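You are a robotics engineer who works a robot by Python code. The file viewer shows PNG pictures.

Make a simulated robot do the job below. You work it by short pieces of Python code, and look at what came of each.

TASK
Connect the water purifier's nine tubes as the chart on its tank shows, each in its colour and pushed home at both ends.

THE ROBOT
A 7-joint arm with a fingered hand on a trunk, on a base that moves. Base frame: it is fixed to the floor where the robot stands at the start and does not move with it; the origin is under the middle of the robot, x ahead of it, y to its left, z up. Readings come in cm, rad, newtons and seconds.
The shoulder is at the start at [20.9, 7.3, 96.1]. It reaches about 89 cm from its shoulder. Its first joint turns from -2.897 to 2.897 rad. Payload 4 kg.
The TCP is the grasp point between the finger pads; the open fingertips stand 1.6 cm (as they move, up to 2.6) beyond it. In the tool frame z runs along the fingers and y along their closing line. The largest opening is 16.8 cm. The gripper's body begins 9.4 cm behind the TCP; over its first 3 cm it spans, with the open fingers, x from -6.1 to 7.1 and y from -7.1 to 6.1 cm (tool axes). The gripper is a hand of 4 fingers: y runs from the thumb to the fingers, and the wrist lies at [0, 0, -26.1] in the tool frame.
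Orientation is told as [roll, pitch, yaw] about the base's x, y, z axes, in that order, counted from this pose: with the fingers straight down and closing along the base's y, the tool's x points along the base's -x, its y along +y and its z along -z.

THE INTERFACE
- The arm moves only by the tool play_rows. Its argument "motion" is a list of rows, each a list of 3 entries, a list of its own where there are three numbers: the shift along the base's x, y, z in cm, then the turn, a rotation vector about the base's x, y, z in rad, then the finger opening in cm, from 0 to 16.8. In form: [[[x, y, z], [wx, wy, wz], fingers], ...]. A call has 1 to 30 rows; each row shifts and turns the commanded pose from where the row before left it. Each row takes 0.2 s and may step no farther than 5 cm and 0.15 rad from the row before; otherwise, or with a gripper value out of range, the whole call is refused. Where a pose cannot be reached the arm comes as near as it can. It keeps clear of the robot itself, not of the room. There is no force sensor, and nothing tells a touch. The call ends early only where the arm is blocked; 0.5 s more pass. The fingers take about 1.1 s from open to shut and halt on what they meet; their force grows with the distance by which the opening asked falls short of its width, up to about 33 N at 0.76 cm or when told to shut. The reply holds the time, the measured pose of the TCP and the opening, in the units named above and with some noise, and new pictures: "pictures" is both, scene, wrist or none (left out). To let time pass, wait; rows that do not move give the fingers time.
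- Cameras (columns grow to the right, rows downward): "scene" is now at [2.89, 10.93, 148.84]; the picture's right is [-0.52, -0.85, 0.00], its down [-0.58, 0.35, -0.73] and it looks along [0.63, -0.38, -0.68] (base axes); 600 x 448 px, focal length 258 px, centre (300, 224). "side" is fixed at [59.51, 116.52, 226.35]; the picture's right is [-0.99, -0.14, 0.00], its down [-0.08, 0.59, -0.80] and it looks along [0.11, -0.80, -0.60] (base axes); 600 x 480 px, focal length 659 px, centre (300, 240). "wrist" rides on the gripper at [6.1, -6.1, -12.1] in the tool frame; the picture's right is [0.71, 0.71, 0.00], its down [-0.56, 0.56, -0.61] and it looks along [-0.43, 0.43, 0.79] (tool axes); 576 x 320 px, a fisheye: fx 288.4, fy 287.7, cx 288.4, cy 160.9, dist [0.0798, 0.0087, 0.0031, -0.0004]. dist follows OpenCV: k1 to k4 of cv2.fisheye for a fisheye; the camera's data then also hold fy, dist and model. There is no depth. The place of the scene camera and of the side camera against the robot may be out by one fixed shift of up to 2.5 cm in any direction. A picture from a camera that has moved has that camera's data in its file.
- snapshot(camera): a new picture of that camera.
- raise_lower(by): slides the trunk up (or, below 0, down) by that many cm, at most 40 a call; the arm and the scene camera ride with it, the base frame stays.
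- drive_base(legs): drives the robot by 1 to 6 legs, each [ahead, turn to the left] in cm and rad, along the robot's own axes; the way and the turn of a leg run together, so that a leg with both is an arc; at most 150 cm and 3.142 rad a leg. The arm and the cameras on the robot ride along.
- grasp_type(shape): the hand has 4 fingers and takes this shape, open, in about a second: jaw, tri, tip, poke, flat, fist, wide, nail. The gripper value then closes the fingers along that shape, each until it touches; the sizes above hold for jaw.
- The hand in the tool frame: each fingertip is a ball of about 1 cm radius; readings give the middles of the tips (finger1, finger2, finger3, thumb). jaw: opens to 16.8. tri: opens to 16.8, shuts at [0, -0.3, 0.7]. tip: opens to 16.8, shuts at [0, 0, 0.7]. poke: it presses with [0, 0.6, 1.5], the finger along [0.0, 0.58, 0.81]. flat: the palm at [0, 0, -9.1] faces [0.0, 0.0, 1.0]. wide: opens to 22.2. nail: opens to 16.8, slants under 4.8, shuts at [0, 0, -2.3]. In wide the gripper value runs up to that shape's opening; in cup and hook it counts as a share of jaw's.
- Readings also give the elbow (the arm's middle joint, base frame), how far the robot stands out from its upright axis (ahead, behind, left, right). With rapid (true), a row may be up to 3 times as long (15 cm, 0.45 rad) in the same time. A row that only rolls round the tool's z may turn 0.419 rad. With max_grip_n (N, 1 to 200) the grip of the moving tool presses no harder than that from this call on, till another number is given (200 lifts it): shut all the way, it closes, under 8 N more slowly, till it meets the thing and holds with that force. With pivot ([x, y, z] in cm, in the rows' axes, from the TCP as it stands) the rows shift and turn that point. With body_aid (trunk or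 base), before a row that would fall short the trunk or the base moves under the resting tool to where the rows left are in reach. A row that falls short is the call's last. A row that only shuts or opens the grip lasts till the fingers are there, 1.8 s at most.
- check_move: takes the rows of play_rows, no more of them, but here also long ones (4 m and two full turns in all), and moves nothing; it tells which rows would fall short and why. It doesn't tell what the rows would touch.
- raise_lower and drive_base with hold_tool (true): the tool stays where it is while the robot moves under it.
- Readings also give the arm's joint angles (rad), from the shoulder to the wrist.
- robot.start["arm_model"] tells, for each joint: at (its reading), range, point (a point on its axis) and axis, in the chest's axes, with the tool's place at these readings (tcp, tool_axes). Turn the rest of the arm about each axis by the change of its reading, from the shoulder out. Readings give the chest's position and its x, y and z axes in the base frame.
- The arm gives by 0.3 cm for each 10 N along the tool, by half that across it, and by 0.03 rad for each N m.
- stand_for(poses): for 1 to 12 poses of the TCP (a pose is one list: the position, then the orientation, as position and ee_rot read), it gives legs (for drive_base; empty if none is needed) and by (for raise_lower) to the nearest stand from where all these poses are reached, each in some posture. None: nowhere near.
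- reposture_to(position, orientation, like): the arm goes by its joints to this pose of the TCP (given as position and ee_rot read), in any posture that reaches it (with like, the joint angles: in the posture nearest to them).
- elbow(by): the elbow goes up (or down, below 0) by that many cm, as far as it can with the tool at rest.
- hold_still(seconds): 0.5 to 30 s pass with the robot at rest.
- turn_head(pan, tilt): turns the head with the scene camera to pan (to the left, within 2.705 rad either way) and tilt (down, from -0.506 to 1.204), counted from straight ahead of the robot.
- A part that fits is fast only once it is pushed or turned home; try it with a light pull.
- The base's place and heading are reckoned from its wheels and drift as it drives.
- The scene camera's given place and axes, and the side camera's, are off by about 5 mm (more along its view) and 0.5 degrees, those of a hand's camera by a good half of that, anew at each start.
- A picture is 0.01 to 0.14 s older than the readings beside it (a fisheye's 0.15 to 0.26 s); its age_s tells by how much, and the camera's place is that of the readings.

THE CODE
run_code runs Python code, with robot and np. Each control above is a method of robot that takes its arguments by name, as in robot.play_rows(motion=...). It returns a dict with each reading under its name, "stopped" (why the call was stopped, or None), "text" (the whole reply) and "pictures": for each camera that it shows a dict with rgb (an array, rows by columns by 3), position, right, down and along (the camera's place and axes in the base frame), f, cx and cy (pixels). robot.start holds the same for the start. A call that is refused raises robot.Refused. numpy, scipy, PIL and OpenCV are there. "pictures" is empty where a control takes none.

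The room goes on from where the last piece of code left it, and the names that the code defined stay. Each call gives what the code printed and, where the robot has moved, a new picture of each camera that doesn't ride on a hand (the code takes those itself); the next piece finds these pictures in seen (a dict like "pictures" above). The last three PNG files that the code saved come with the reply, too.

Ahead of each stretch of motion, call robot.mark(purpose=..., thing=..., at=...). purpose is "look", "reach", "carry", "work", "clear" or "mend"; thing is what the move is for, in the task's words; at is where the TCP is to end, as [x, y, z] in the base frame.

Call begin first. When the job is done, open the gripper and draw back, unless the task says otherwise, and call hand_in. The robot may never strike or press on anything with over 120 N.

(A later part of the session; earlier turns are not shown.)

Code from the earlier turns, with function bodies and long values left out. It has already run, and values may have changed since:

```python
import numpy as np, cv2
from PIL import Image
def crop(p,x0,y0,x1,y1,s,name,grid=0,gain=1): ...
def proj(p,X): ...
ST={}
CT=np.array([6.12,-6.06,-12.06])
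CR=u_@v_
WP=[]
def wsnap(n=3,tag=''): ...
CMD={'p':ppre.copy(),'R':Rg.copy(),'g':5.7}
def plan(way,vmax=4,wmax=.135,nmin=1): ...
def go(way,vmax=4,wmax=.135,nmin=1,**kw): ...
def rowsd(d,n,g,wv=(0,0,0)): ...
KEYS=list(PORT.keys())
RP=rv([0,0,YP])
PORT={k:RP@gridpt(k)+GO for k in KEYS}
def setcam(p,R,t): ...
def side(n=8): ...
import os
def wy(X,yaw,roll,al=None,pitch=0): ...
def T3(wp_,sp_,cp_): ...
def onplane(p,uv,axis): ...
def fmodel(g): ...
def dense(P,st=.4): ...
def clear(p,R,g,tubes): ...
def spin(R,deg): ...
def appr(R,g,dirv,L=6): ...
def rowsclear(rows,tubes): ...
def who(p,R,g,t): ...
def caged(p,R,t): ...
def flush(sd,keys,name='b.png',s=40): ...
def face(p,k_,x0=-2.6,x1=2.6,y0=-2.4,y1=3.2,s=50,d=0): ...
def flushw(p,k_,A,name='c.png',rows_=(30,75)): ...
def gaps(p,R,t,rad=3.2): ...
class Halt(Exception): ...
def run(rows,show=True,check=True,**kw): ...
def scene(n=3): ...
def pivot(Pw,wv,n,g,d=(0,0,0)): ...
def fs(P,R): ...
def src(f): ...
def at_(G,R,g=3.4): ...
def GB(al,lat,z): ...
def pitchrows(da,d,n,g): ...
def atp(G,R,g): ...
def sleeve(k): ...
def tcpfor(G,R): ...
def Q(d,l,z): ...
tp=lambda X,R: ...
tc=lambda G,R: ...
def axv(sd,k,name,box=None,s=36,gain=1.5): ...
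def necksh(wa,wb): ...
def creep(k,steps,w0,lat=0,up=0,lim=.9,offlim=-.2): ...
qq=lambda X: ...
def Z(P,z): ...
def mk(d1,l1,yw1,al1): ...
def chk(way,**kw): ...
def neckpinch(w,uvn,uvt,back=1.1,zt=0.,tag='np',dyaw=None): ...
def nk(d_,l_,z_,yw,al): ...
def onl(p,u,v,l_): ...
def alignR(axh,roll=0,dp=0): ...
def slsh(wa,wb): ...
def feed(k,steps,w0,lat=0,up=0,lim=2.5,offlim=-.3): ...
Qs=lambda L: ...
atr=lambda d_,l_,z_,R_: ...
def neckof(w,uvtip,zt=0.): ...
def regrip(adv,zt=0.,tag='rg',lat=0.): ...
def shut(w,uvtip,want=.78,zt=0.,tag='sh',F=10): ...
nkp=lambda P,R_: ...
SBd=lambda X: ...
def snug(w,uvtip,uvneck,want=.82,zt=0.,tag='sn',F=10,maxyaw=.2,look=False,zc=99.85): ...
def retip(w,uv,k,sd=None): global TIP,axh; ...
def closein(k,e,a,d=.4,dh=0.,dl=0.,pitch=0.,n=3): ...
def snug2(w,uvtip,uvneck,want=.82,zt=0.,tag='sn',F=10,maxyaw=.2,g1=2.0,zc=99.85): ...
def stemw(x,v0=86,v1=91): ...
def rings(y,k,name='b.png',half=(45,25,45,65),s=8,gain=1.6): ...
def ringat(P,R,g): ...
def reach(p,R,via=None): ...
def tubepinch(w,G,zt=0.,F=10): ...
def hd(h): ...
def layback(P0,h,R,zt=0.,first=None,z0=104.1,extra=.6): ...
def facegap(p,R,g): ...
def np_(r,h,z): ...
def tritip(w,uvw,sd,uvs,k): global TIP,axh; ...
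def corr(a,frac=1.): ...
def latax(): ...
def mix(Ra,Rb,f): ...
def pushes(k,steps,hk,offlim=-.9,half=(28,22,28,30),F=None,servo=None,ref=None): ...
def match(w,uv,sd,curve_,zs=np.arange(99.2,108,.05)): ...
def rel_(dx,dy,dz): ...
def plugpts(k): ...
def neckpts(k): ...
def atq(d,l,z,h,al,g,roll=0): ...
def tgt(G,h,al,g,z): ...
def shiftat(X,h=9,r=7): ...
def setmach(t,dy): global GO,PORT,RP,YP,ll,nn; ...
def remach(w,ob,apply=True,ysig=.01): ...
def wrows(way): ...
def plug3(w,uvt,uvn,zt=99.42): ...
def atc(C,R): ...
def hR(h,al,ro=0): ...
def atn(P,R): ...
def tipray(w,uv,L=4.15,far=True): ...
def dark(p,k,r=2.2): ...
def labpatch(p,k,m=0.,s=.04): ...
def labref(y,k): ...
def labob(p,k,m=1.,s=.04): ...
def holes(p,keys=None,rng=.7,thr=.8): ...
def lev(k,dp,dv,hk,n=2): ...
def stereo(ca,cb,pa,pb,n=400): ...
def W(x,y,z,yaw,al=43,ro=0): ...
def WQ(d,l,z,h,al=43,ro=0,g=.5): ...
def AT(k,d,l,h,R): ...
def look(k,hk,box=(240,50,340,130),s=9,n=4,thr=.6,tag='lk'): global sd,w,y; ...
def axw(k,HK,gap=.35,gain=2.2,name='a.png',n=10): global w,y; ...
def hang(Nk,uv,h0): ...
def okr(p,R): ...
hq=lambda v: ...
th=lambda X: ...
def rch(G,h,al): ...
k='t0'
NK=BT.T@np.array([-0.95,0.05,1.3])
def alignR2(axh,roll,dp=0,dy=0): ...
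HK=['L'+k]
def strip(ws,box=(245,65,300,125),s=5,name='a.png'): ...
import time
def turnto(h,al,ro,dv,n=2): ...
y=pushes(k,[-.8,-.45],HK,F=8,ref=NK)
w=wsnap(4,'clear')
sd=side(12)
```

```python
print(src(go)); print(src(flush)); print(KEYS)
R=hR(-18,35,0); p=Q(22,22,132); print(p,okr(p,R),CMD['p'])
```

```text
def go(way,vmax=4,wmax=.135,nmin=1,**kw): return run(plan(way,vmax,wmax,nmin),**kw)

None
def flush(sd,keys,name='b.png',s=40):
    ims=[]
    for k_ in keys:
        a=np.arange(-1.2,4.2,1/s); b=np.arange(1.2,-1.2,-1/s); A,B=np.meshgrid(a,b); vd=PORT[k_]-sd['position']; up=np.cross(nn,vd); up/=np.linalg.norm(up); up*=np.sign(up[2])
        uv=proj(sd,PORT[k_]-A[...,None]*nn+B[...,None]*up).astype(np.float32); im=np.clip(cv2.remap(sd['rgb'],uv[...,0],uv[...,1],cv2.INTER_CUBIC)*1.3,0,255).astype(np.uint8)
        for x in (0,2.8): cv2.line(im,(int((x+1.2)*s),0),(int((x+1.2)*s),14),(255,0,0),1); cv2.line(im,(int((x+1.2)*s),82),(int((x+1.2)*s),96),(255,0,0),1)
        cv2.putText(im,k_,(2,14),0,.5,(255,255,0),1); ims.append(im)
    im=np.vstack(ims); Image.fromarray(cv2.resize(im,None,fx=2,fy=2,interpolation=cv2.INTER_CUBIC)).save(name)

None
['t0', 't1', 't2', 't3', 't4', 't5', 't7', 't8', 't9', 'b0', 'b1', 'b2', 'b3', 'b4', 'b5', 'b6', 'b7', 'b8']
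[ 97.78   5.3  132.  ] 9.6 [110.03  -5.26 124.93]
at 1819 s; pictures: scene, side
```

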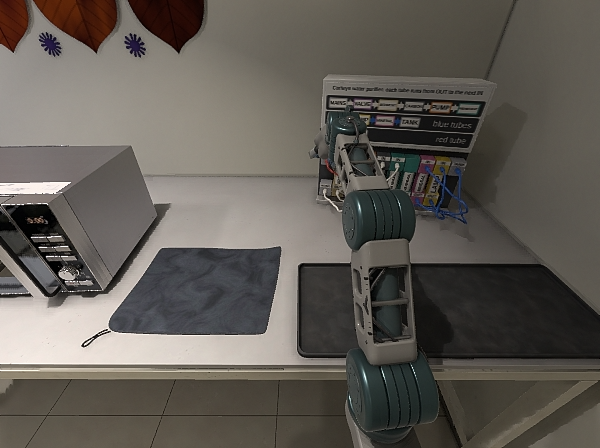

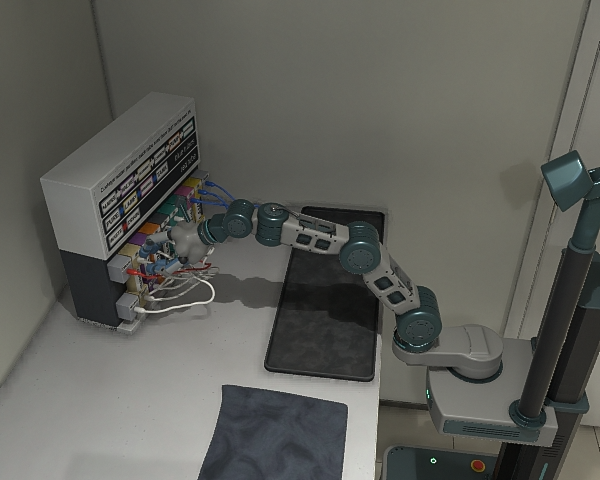

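```python
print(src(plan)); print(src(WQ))
for d,l,z,h,al,ro in [(14,8,130,0,35,12),(18,3,131,0,35,5),(20,0,132,0,32,0),(24,0,132,0,30,0),(20,0,130,0,25,0),(22,2,130,-5,30,5)]:
    R=hR(h,al,ro); p=Q(d,l,z); print(d,l,z,h,al,ro,okr(p,R))
    c=dict(w); c=setcam(w,R@CR,p+R@CT)
    print('   ',{k_:tuple(np.round(proj(c,PORT[k_])).astype(int).tolist()) for k_ in ['t0','t4','t9','b0','b4','b8']})
```

```text
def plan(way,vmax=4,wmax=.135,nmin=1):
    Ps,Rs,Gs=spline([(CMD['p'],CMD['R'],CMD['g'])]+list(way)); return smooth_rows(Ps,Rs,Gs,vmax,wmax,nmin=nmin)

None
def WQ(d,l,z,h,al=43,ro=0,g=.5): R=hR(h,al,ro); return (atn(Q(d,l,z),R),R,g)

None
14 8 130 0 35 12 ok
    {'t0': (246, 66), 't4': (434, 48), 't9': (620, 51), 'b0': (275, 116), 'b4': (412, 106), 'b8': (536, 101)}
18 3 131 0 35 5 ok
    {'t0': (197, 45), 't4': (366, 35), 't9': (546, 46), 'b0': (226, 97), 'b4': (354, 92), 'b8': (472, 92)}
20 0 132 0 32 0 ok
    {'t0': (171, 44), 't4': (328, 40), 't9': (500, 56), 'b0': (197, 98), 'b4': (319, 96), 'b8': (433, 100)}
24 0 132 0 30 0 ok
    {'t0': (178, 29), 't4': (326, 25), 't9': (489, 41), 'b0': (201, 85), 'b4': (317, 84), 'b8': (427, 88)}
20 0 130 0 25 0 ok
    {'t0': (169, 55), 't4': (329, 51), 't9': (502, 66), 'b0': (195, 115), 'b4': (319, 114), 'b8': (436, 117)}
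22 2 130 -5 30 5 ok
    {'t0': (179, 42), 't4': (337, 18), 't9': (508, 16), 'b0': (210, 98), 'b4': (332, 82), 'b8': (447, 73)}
at 1819 s; pictures: scene, side
```

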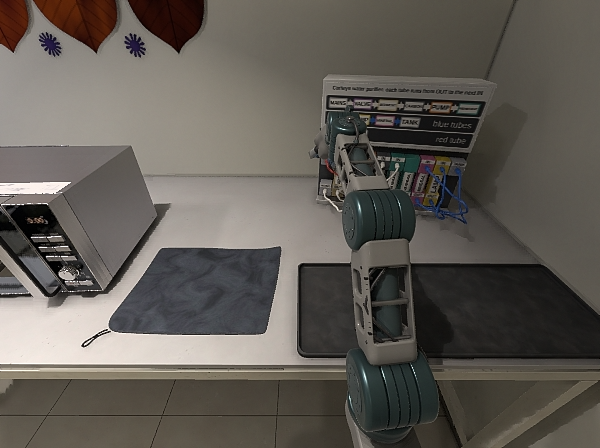

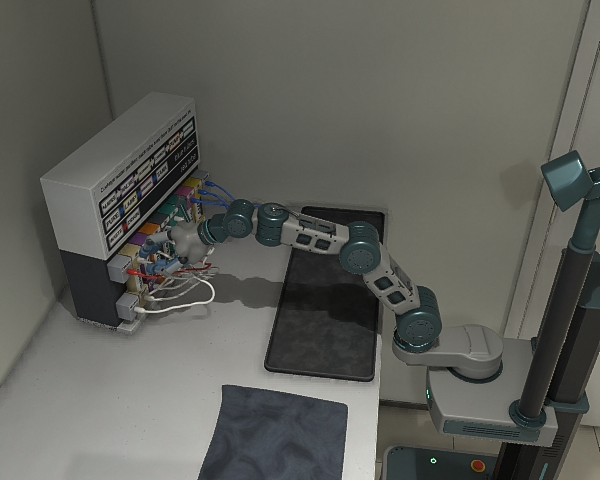

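```python
pe=Q(20,0,133)
robot.mark(purpose='clear',thing='water purifier tubes',at=[float(x) for x in pe])
go([(Q(12,10,130),hR(0,35,13),6),(pe,hR(0,31,0),15)],vmax=3,show=False)
w=wsnap(10,'final'); Image.fromarray(cv2.resize(np.clip(w['rgb'][:220,120:560]*1.4,0,255).astype(np.uint8),None,fx=3.5,fy=3.5,interpolation=cv2.INTER_CUBIC)).save('a.png')
sd=side(20); flush(sd,KEYS[:9],'b.png'); flush(sd,KEYS[9:],'c.png')
im=np.hstack([np.array(Image.open('b.png')),np.array(Image.open('c.png'))]); Image.fromarray(im).resize((im.shape[1]*3//4,im.shape[0]*3//4)).save('b.png'); os.remove('c.png')
crop(sd,100,160,290,335,6,'c.png',gain=1.4)
```

```text
at 1821 s; pictures: scene, side, a.png, b.png, c.png
```

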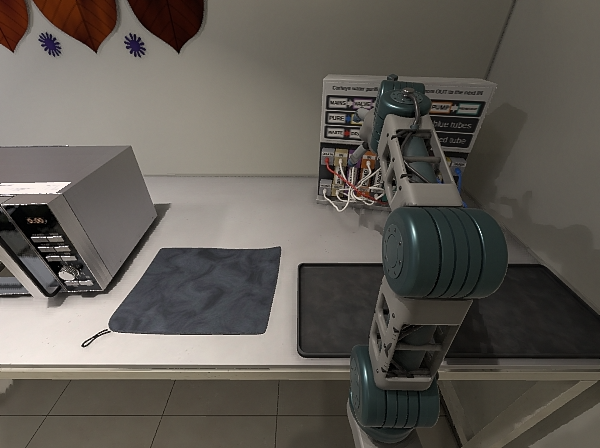

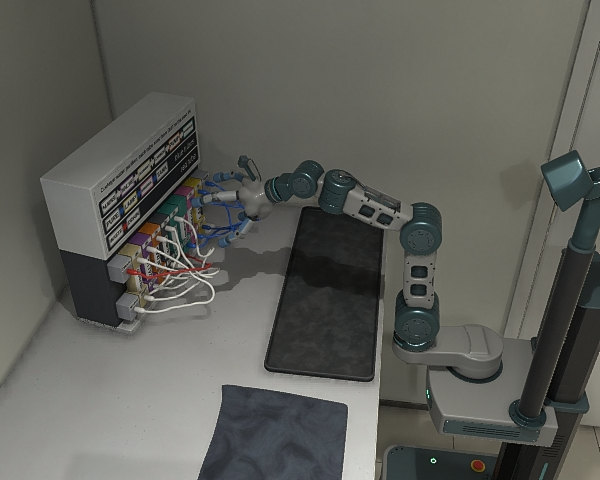

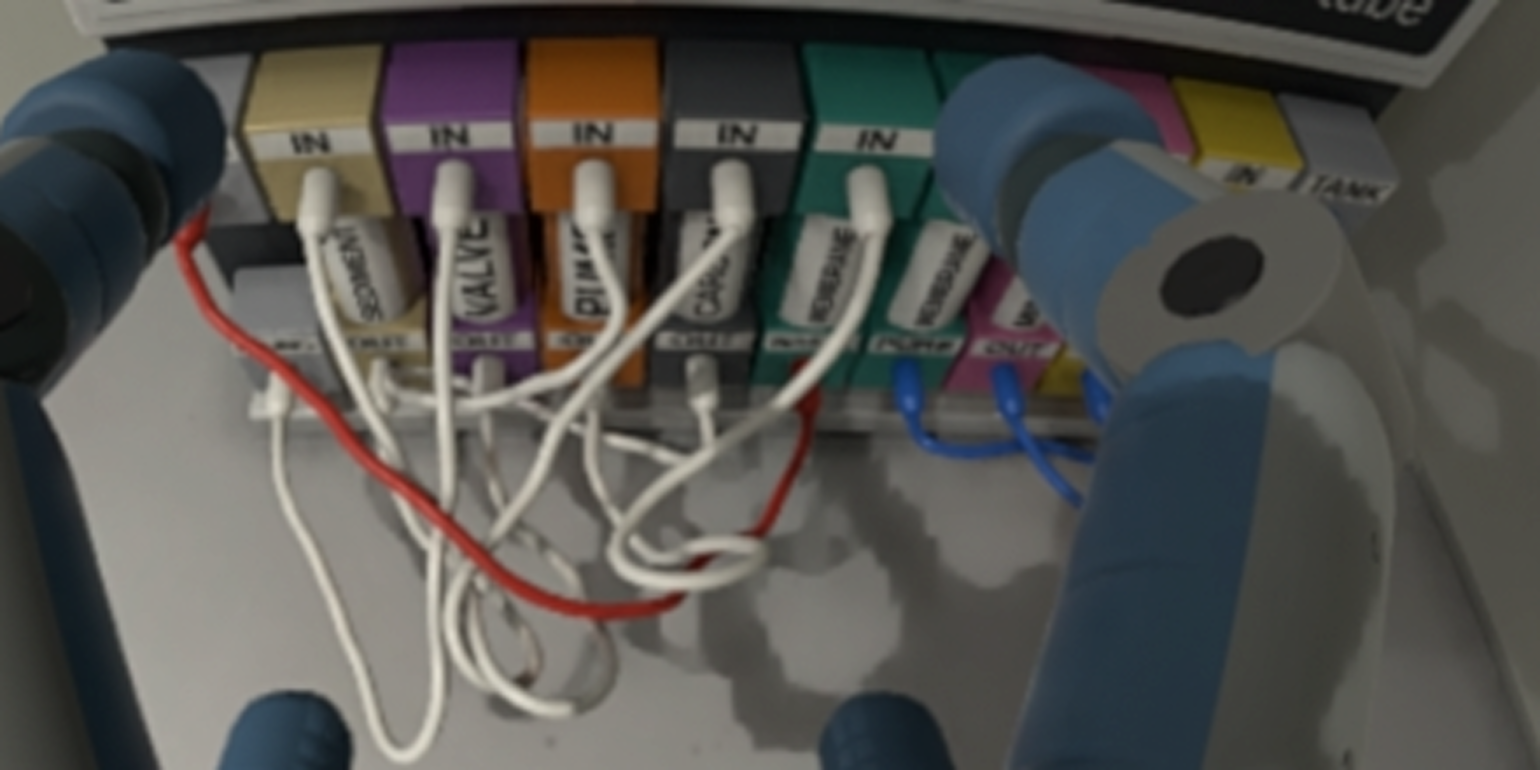

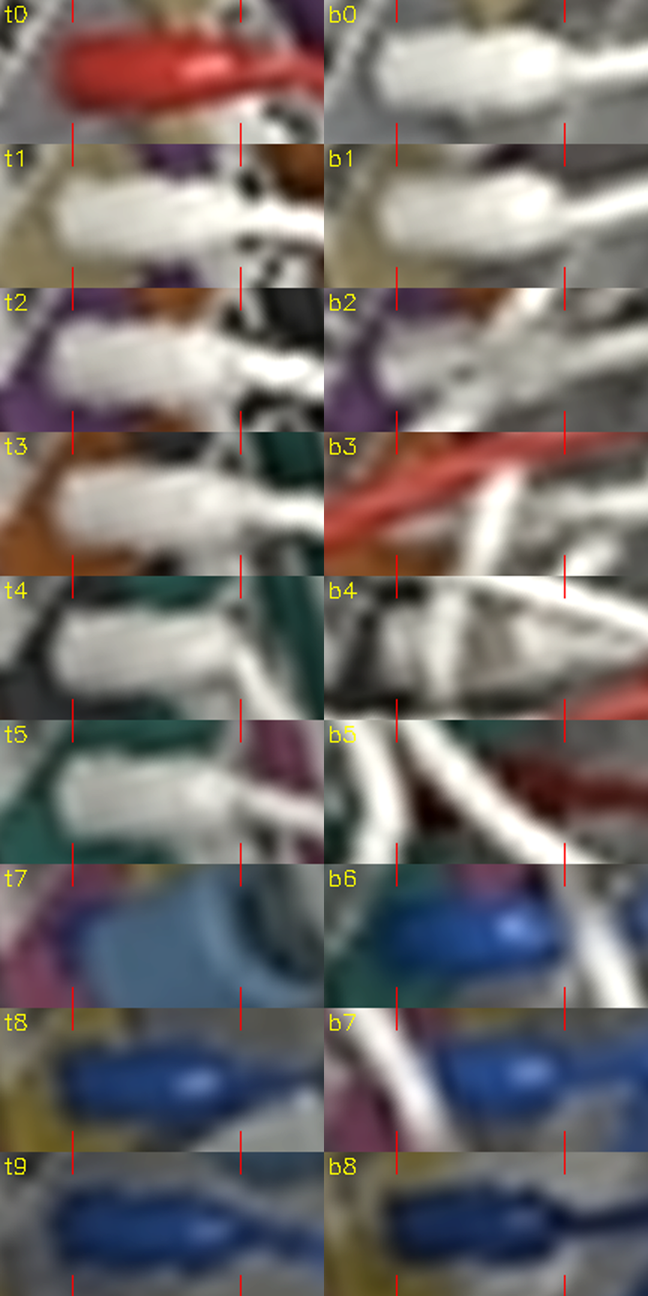

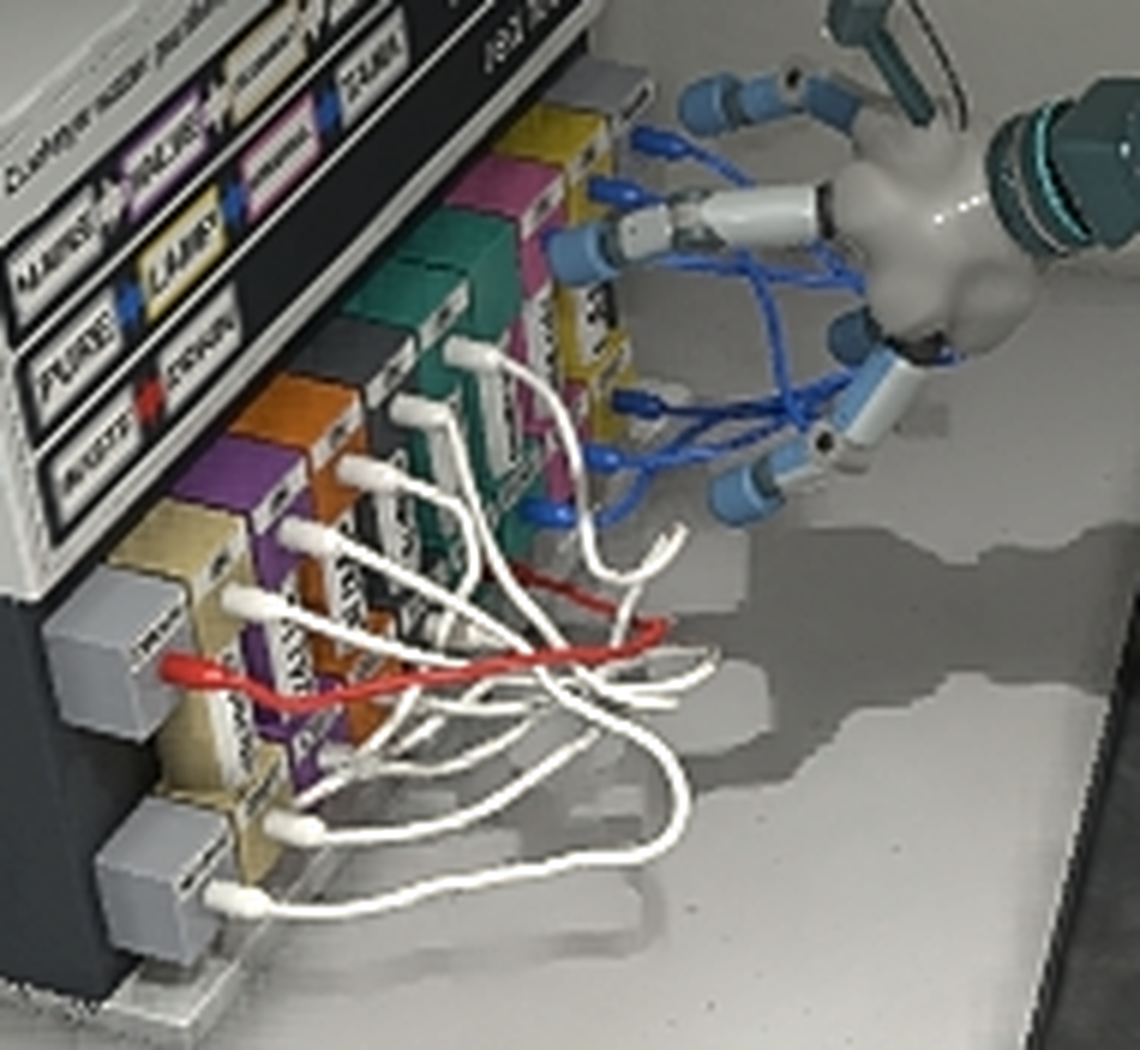

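```python
ims=[]
for k_ in ['b0','b1','b2','b3','b4','b5','b6','b7','b8']:
    rings(w,k_,'_r.png',half=(11,12,11,24),s=8,gain=2.0); ims.append(np.array(Image.open('_r.png')))
os.remove('_r.png'); Image.fromarray(np.hstack(ims)).save('a.png')
crop(sd,175,165,225,235,16,'b.png',gain=1.6)
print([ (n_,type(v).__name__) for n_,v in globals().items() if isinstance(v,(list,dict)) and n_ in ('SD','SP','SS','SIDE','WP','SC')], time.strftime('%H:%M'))
```

```text
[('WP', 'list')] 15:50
at 1821 s; pictures: a.png, b.png
```

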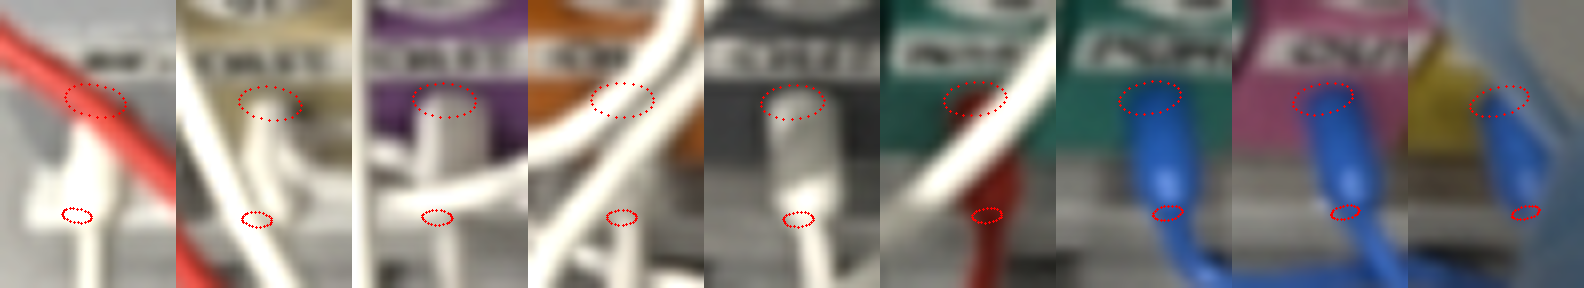

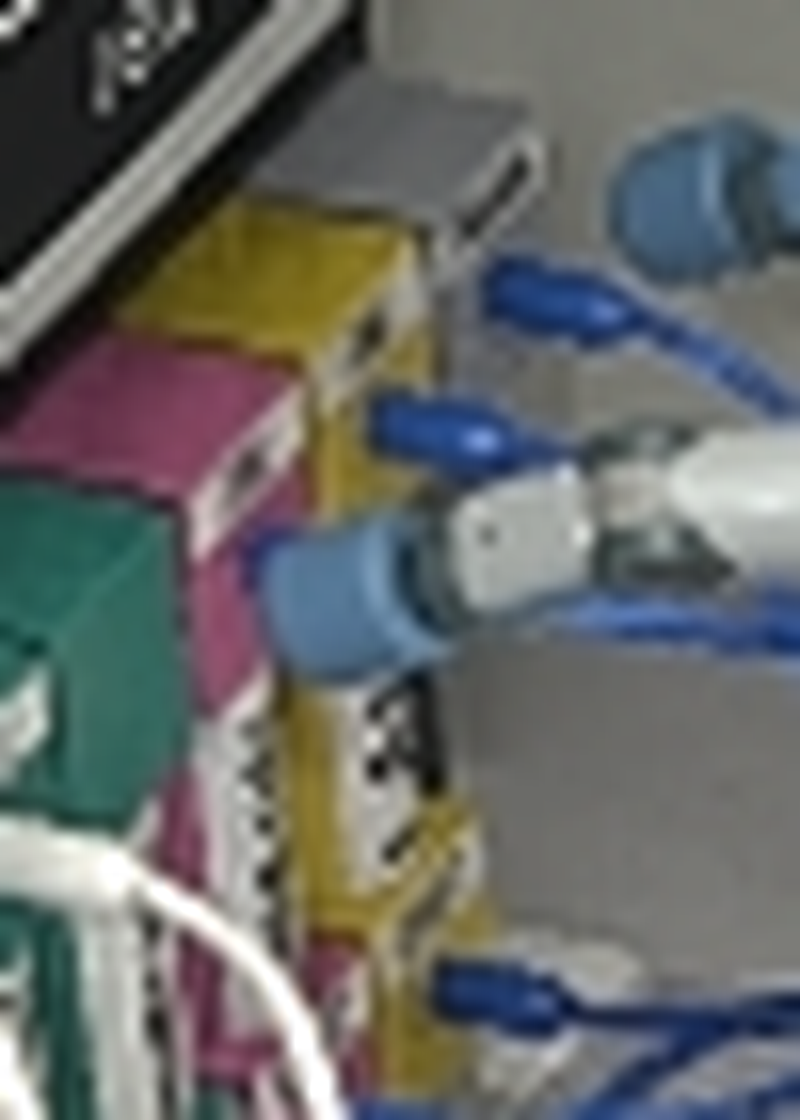

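```python
wc=[x for x in WP if x['tag']=='clear'][-1]
ims=[]
for k_ in ['t0','t3','b3','b5']:
    rings(wc,k_,'_r.png',half=(16,14,20,34),s=8,gain=1.8); ims.append(np.array(Image.open('_r.png')))
os.remove('_r.png'); Image.fromarray(np.hstack(ims)).save('a.png')
print(ST['position'],ST['gripper_width'],np.array(ST['fingertips'])[:,2])
```

```text
[94.96, -16.66, 132.76] 15.08 [0.71 0.69 0.71 0.72]
at 1821 s; pictures: a.png
```

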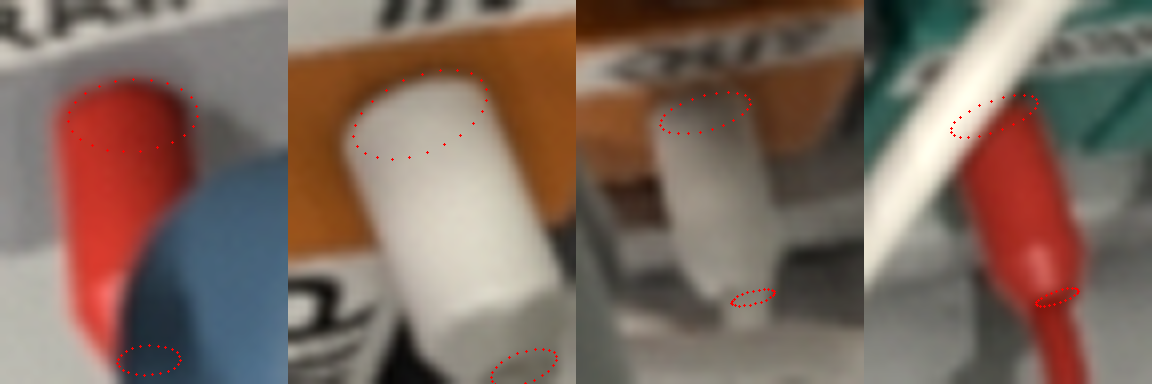

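Request:
hand_in()

```text
Handed in.
```

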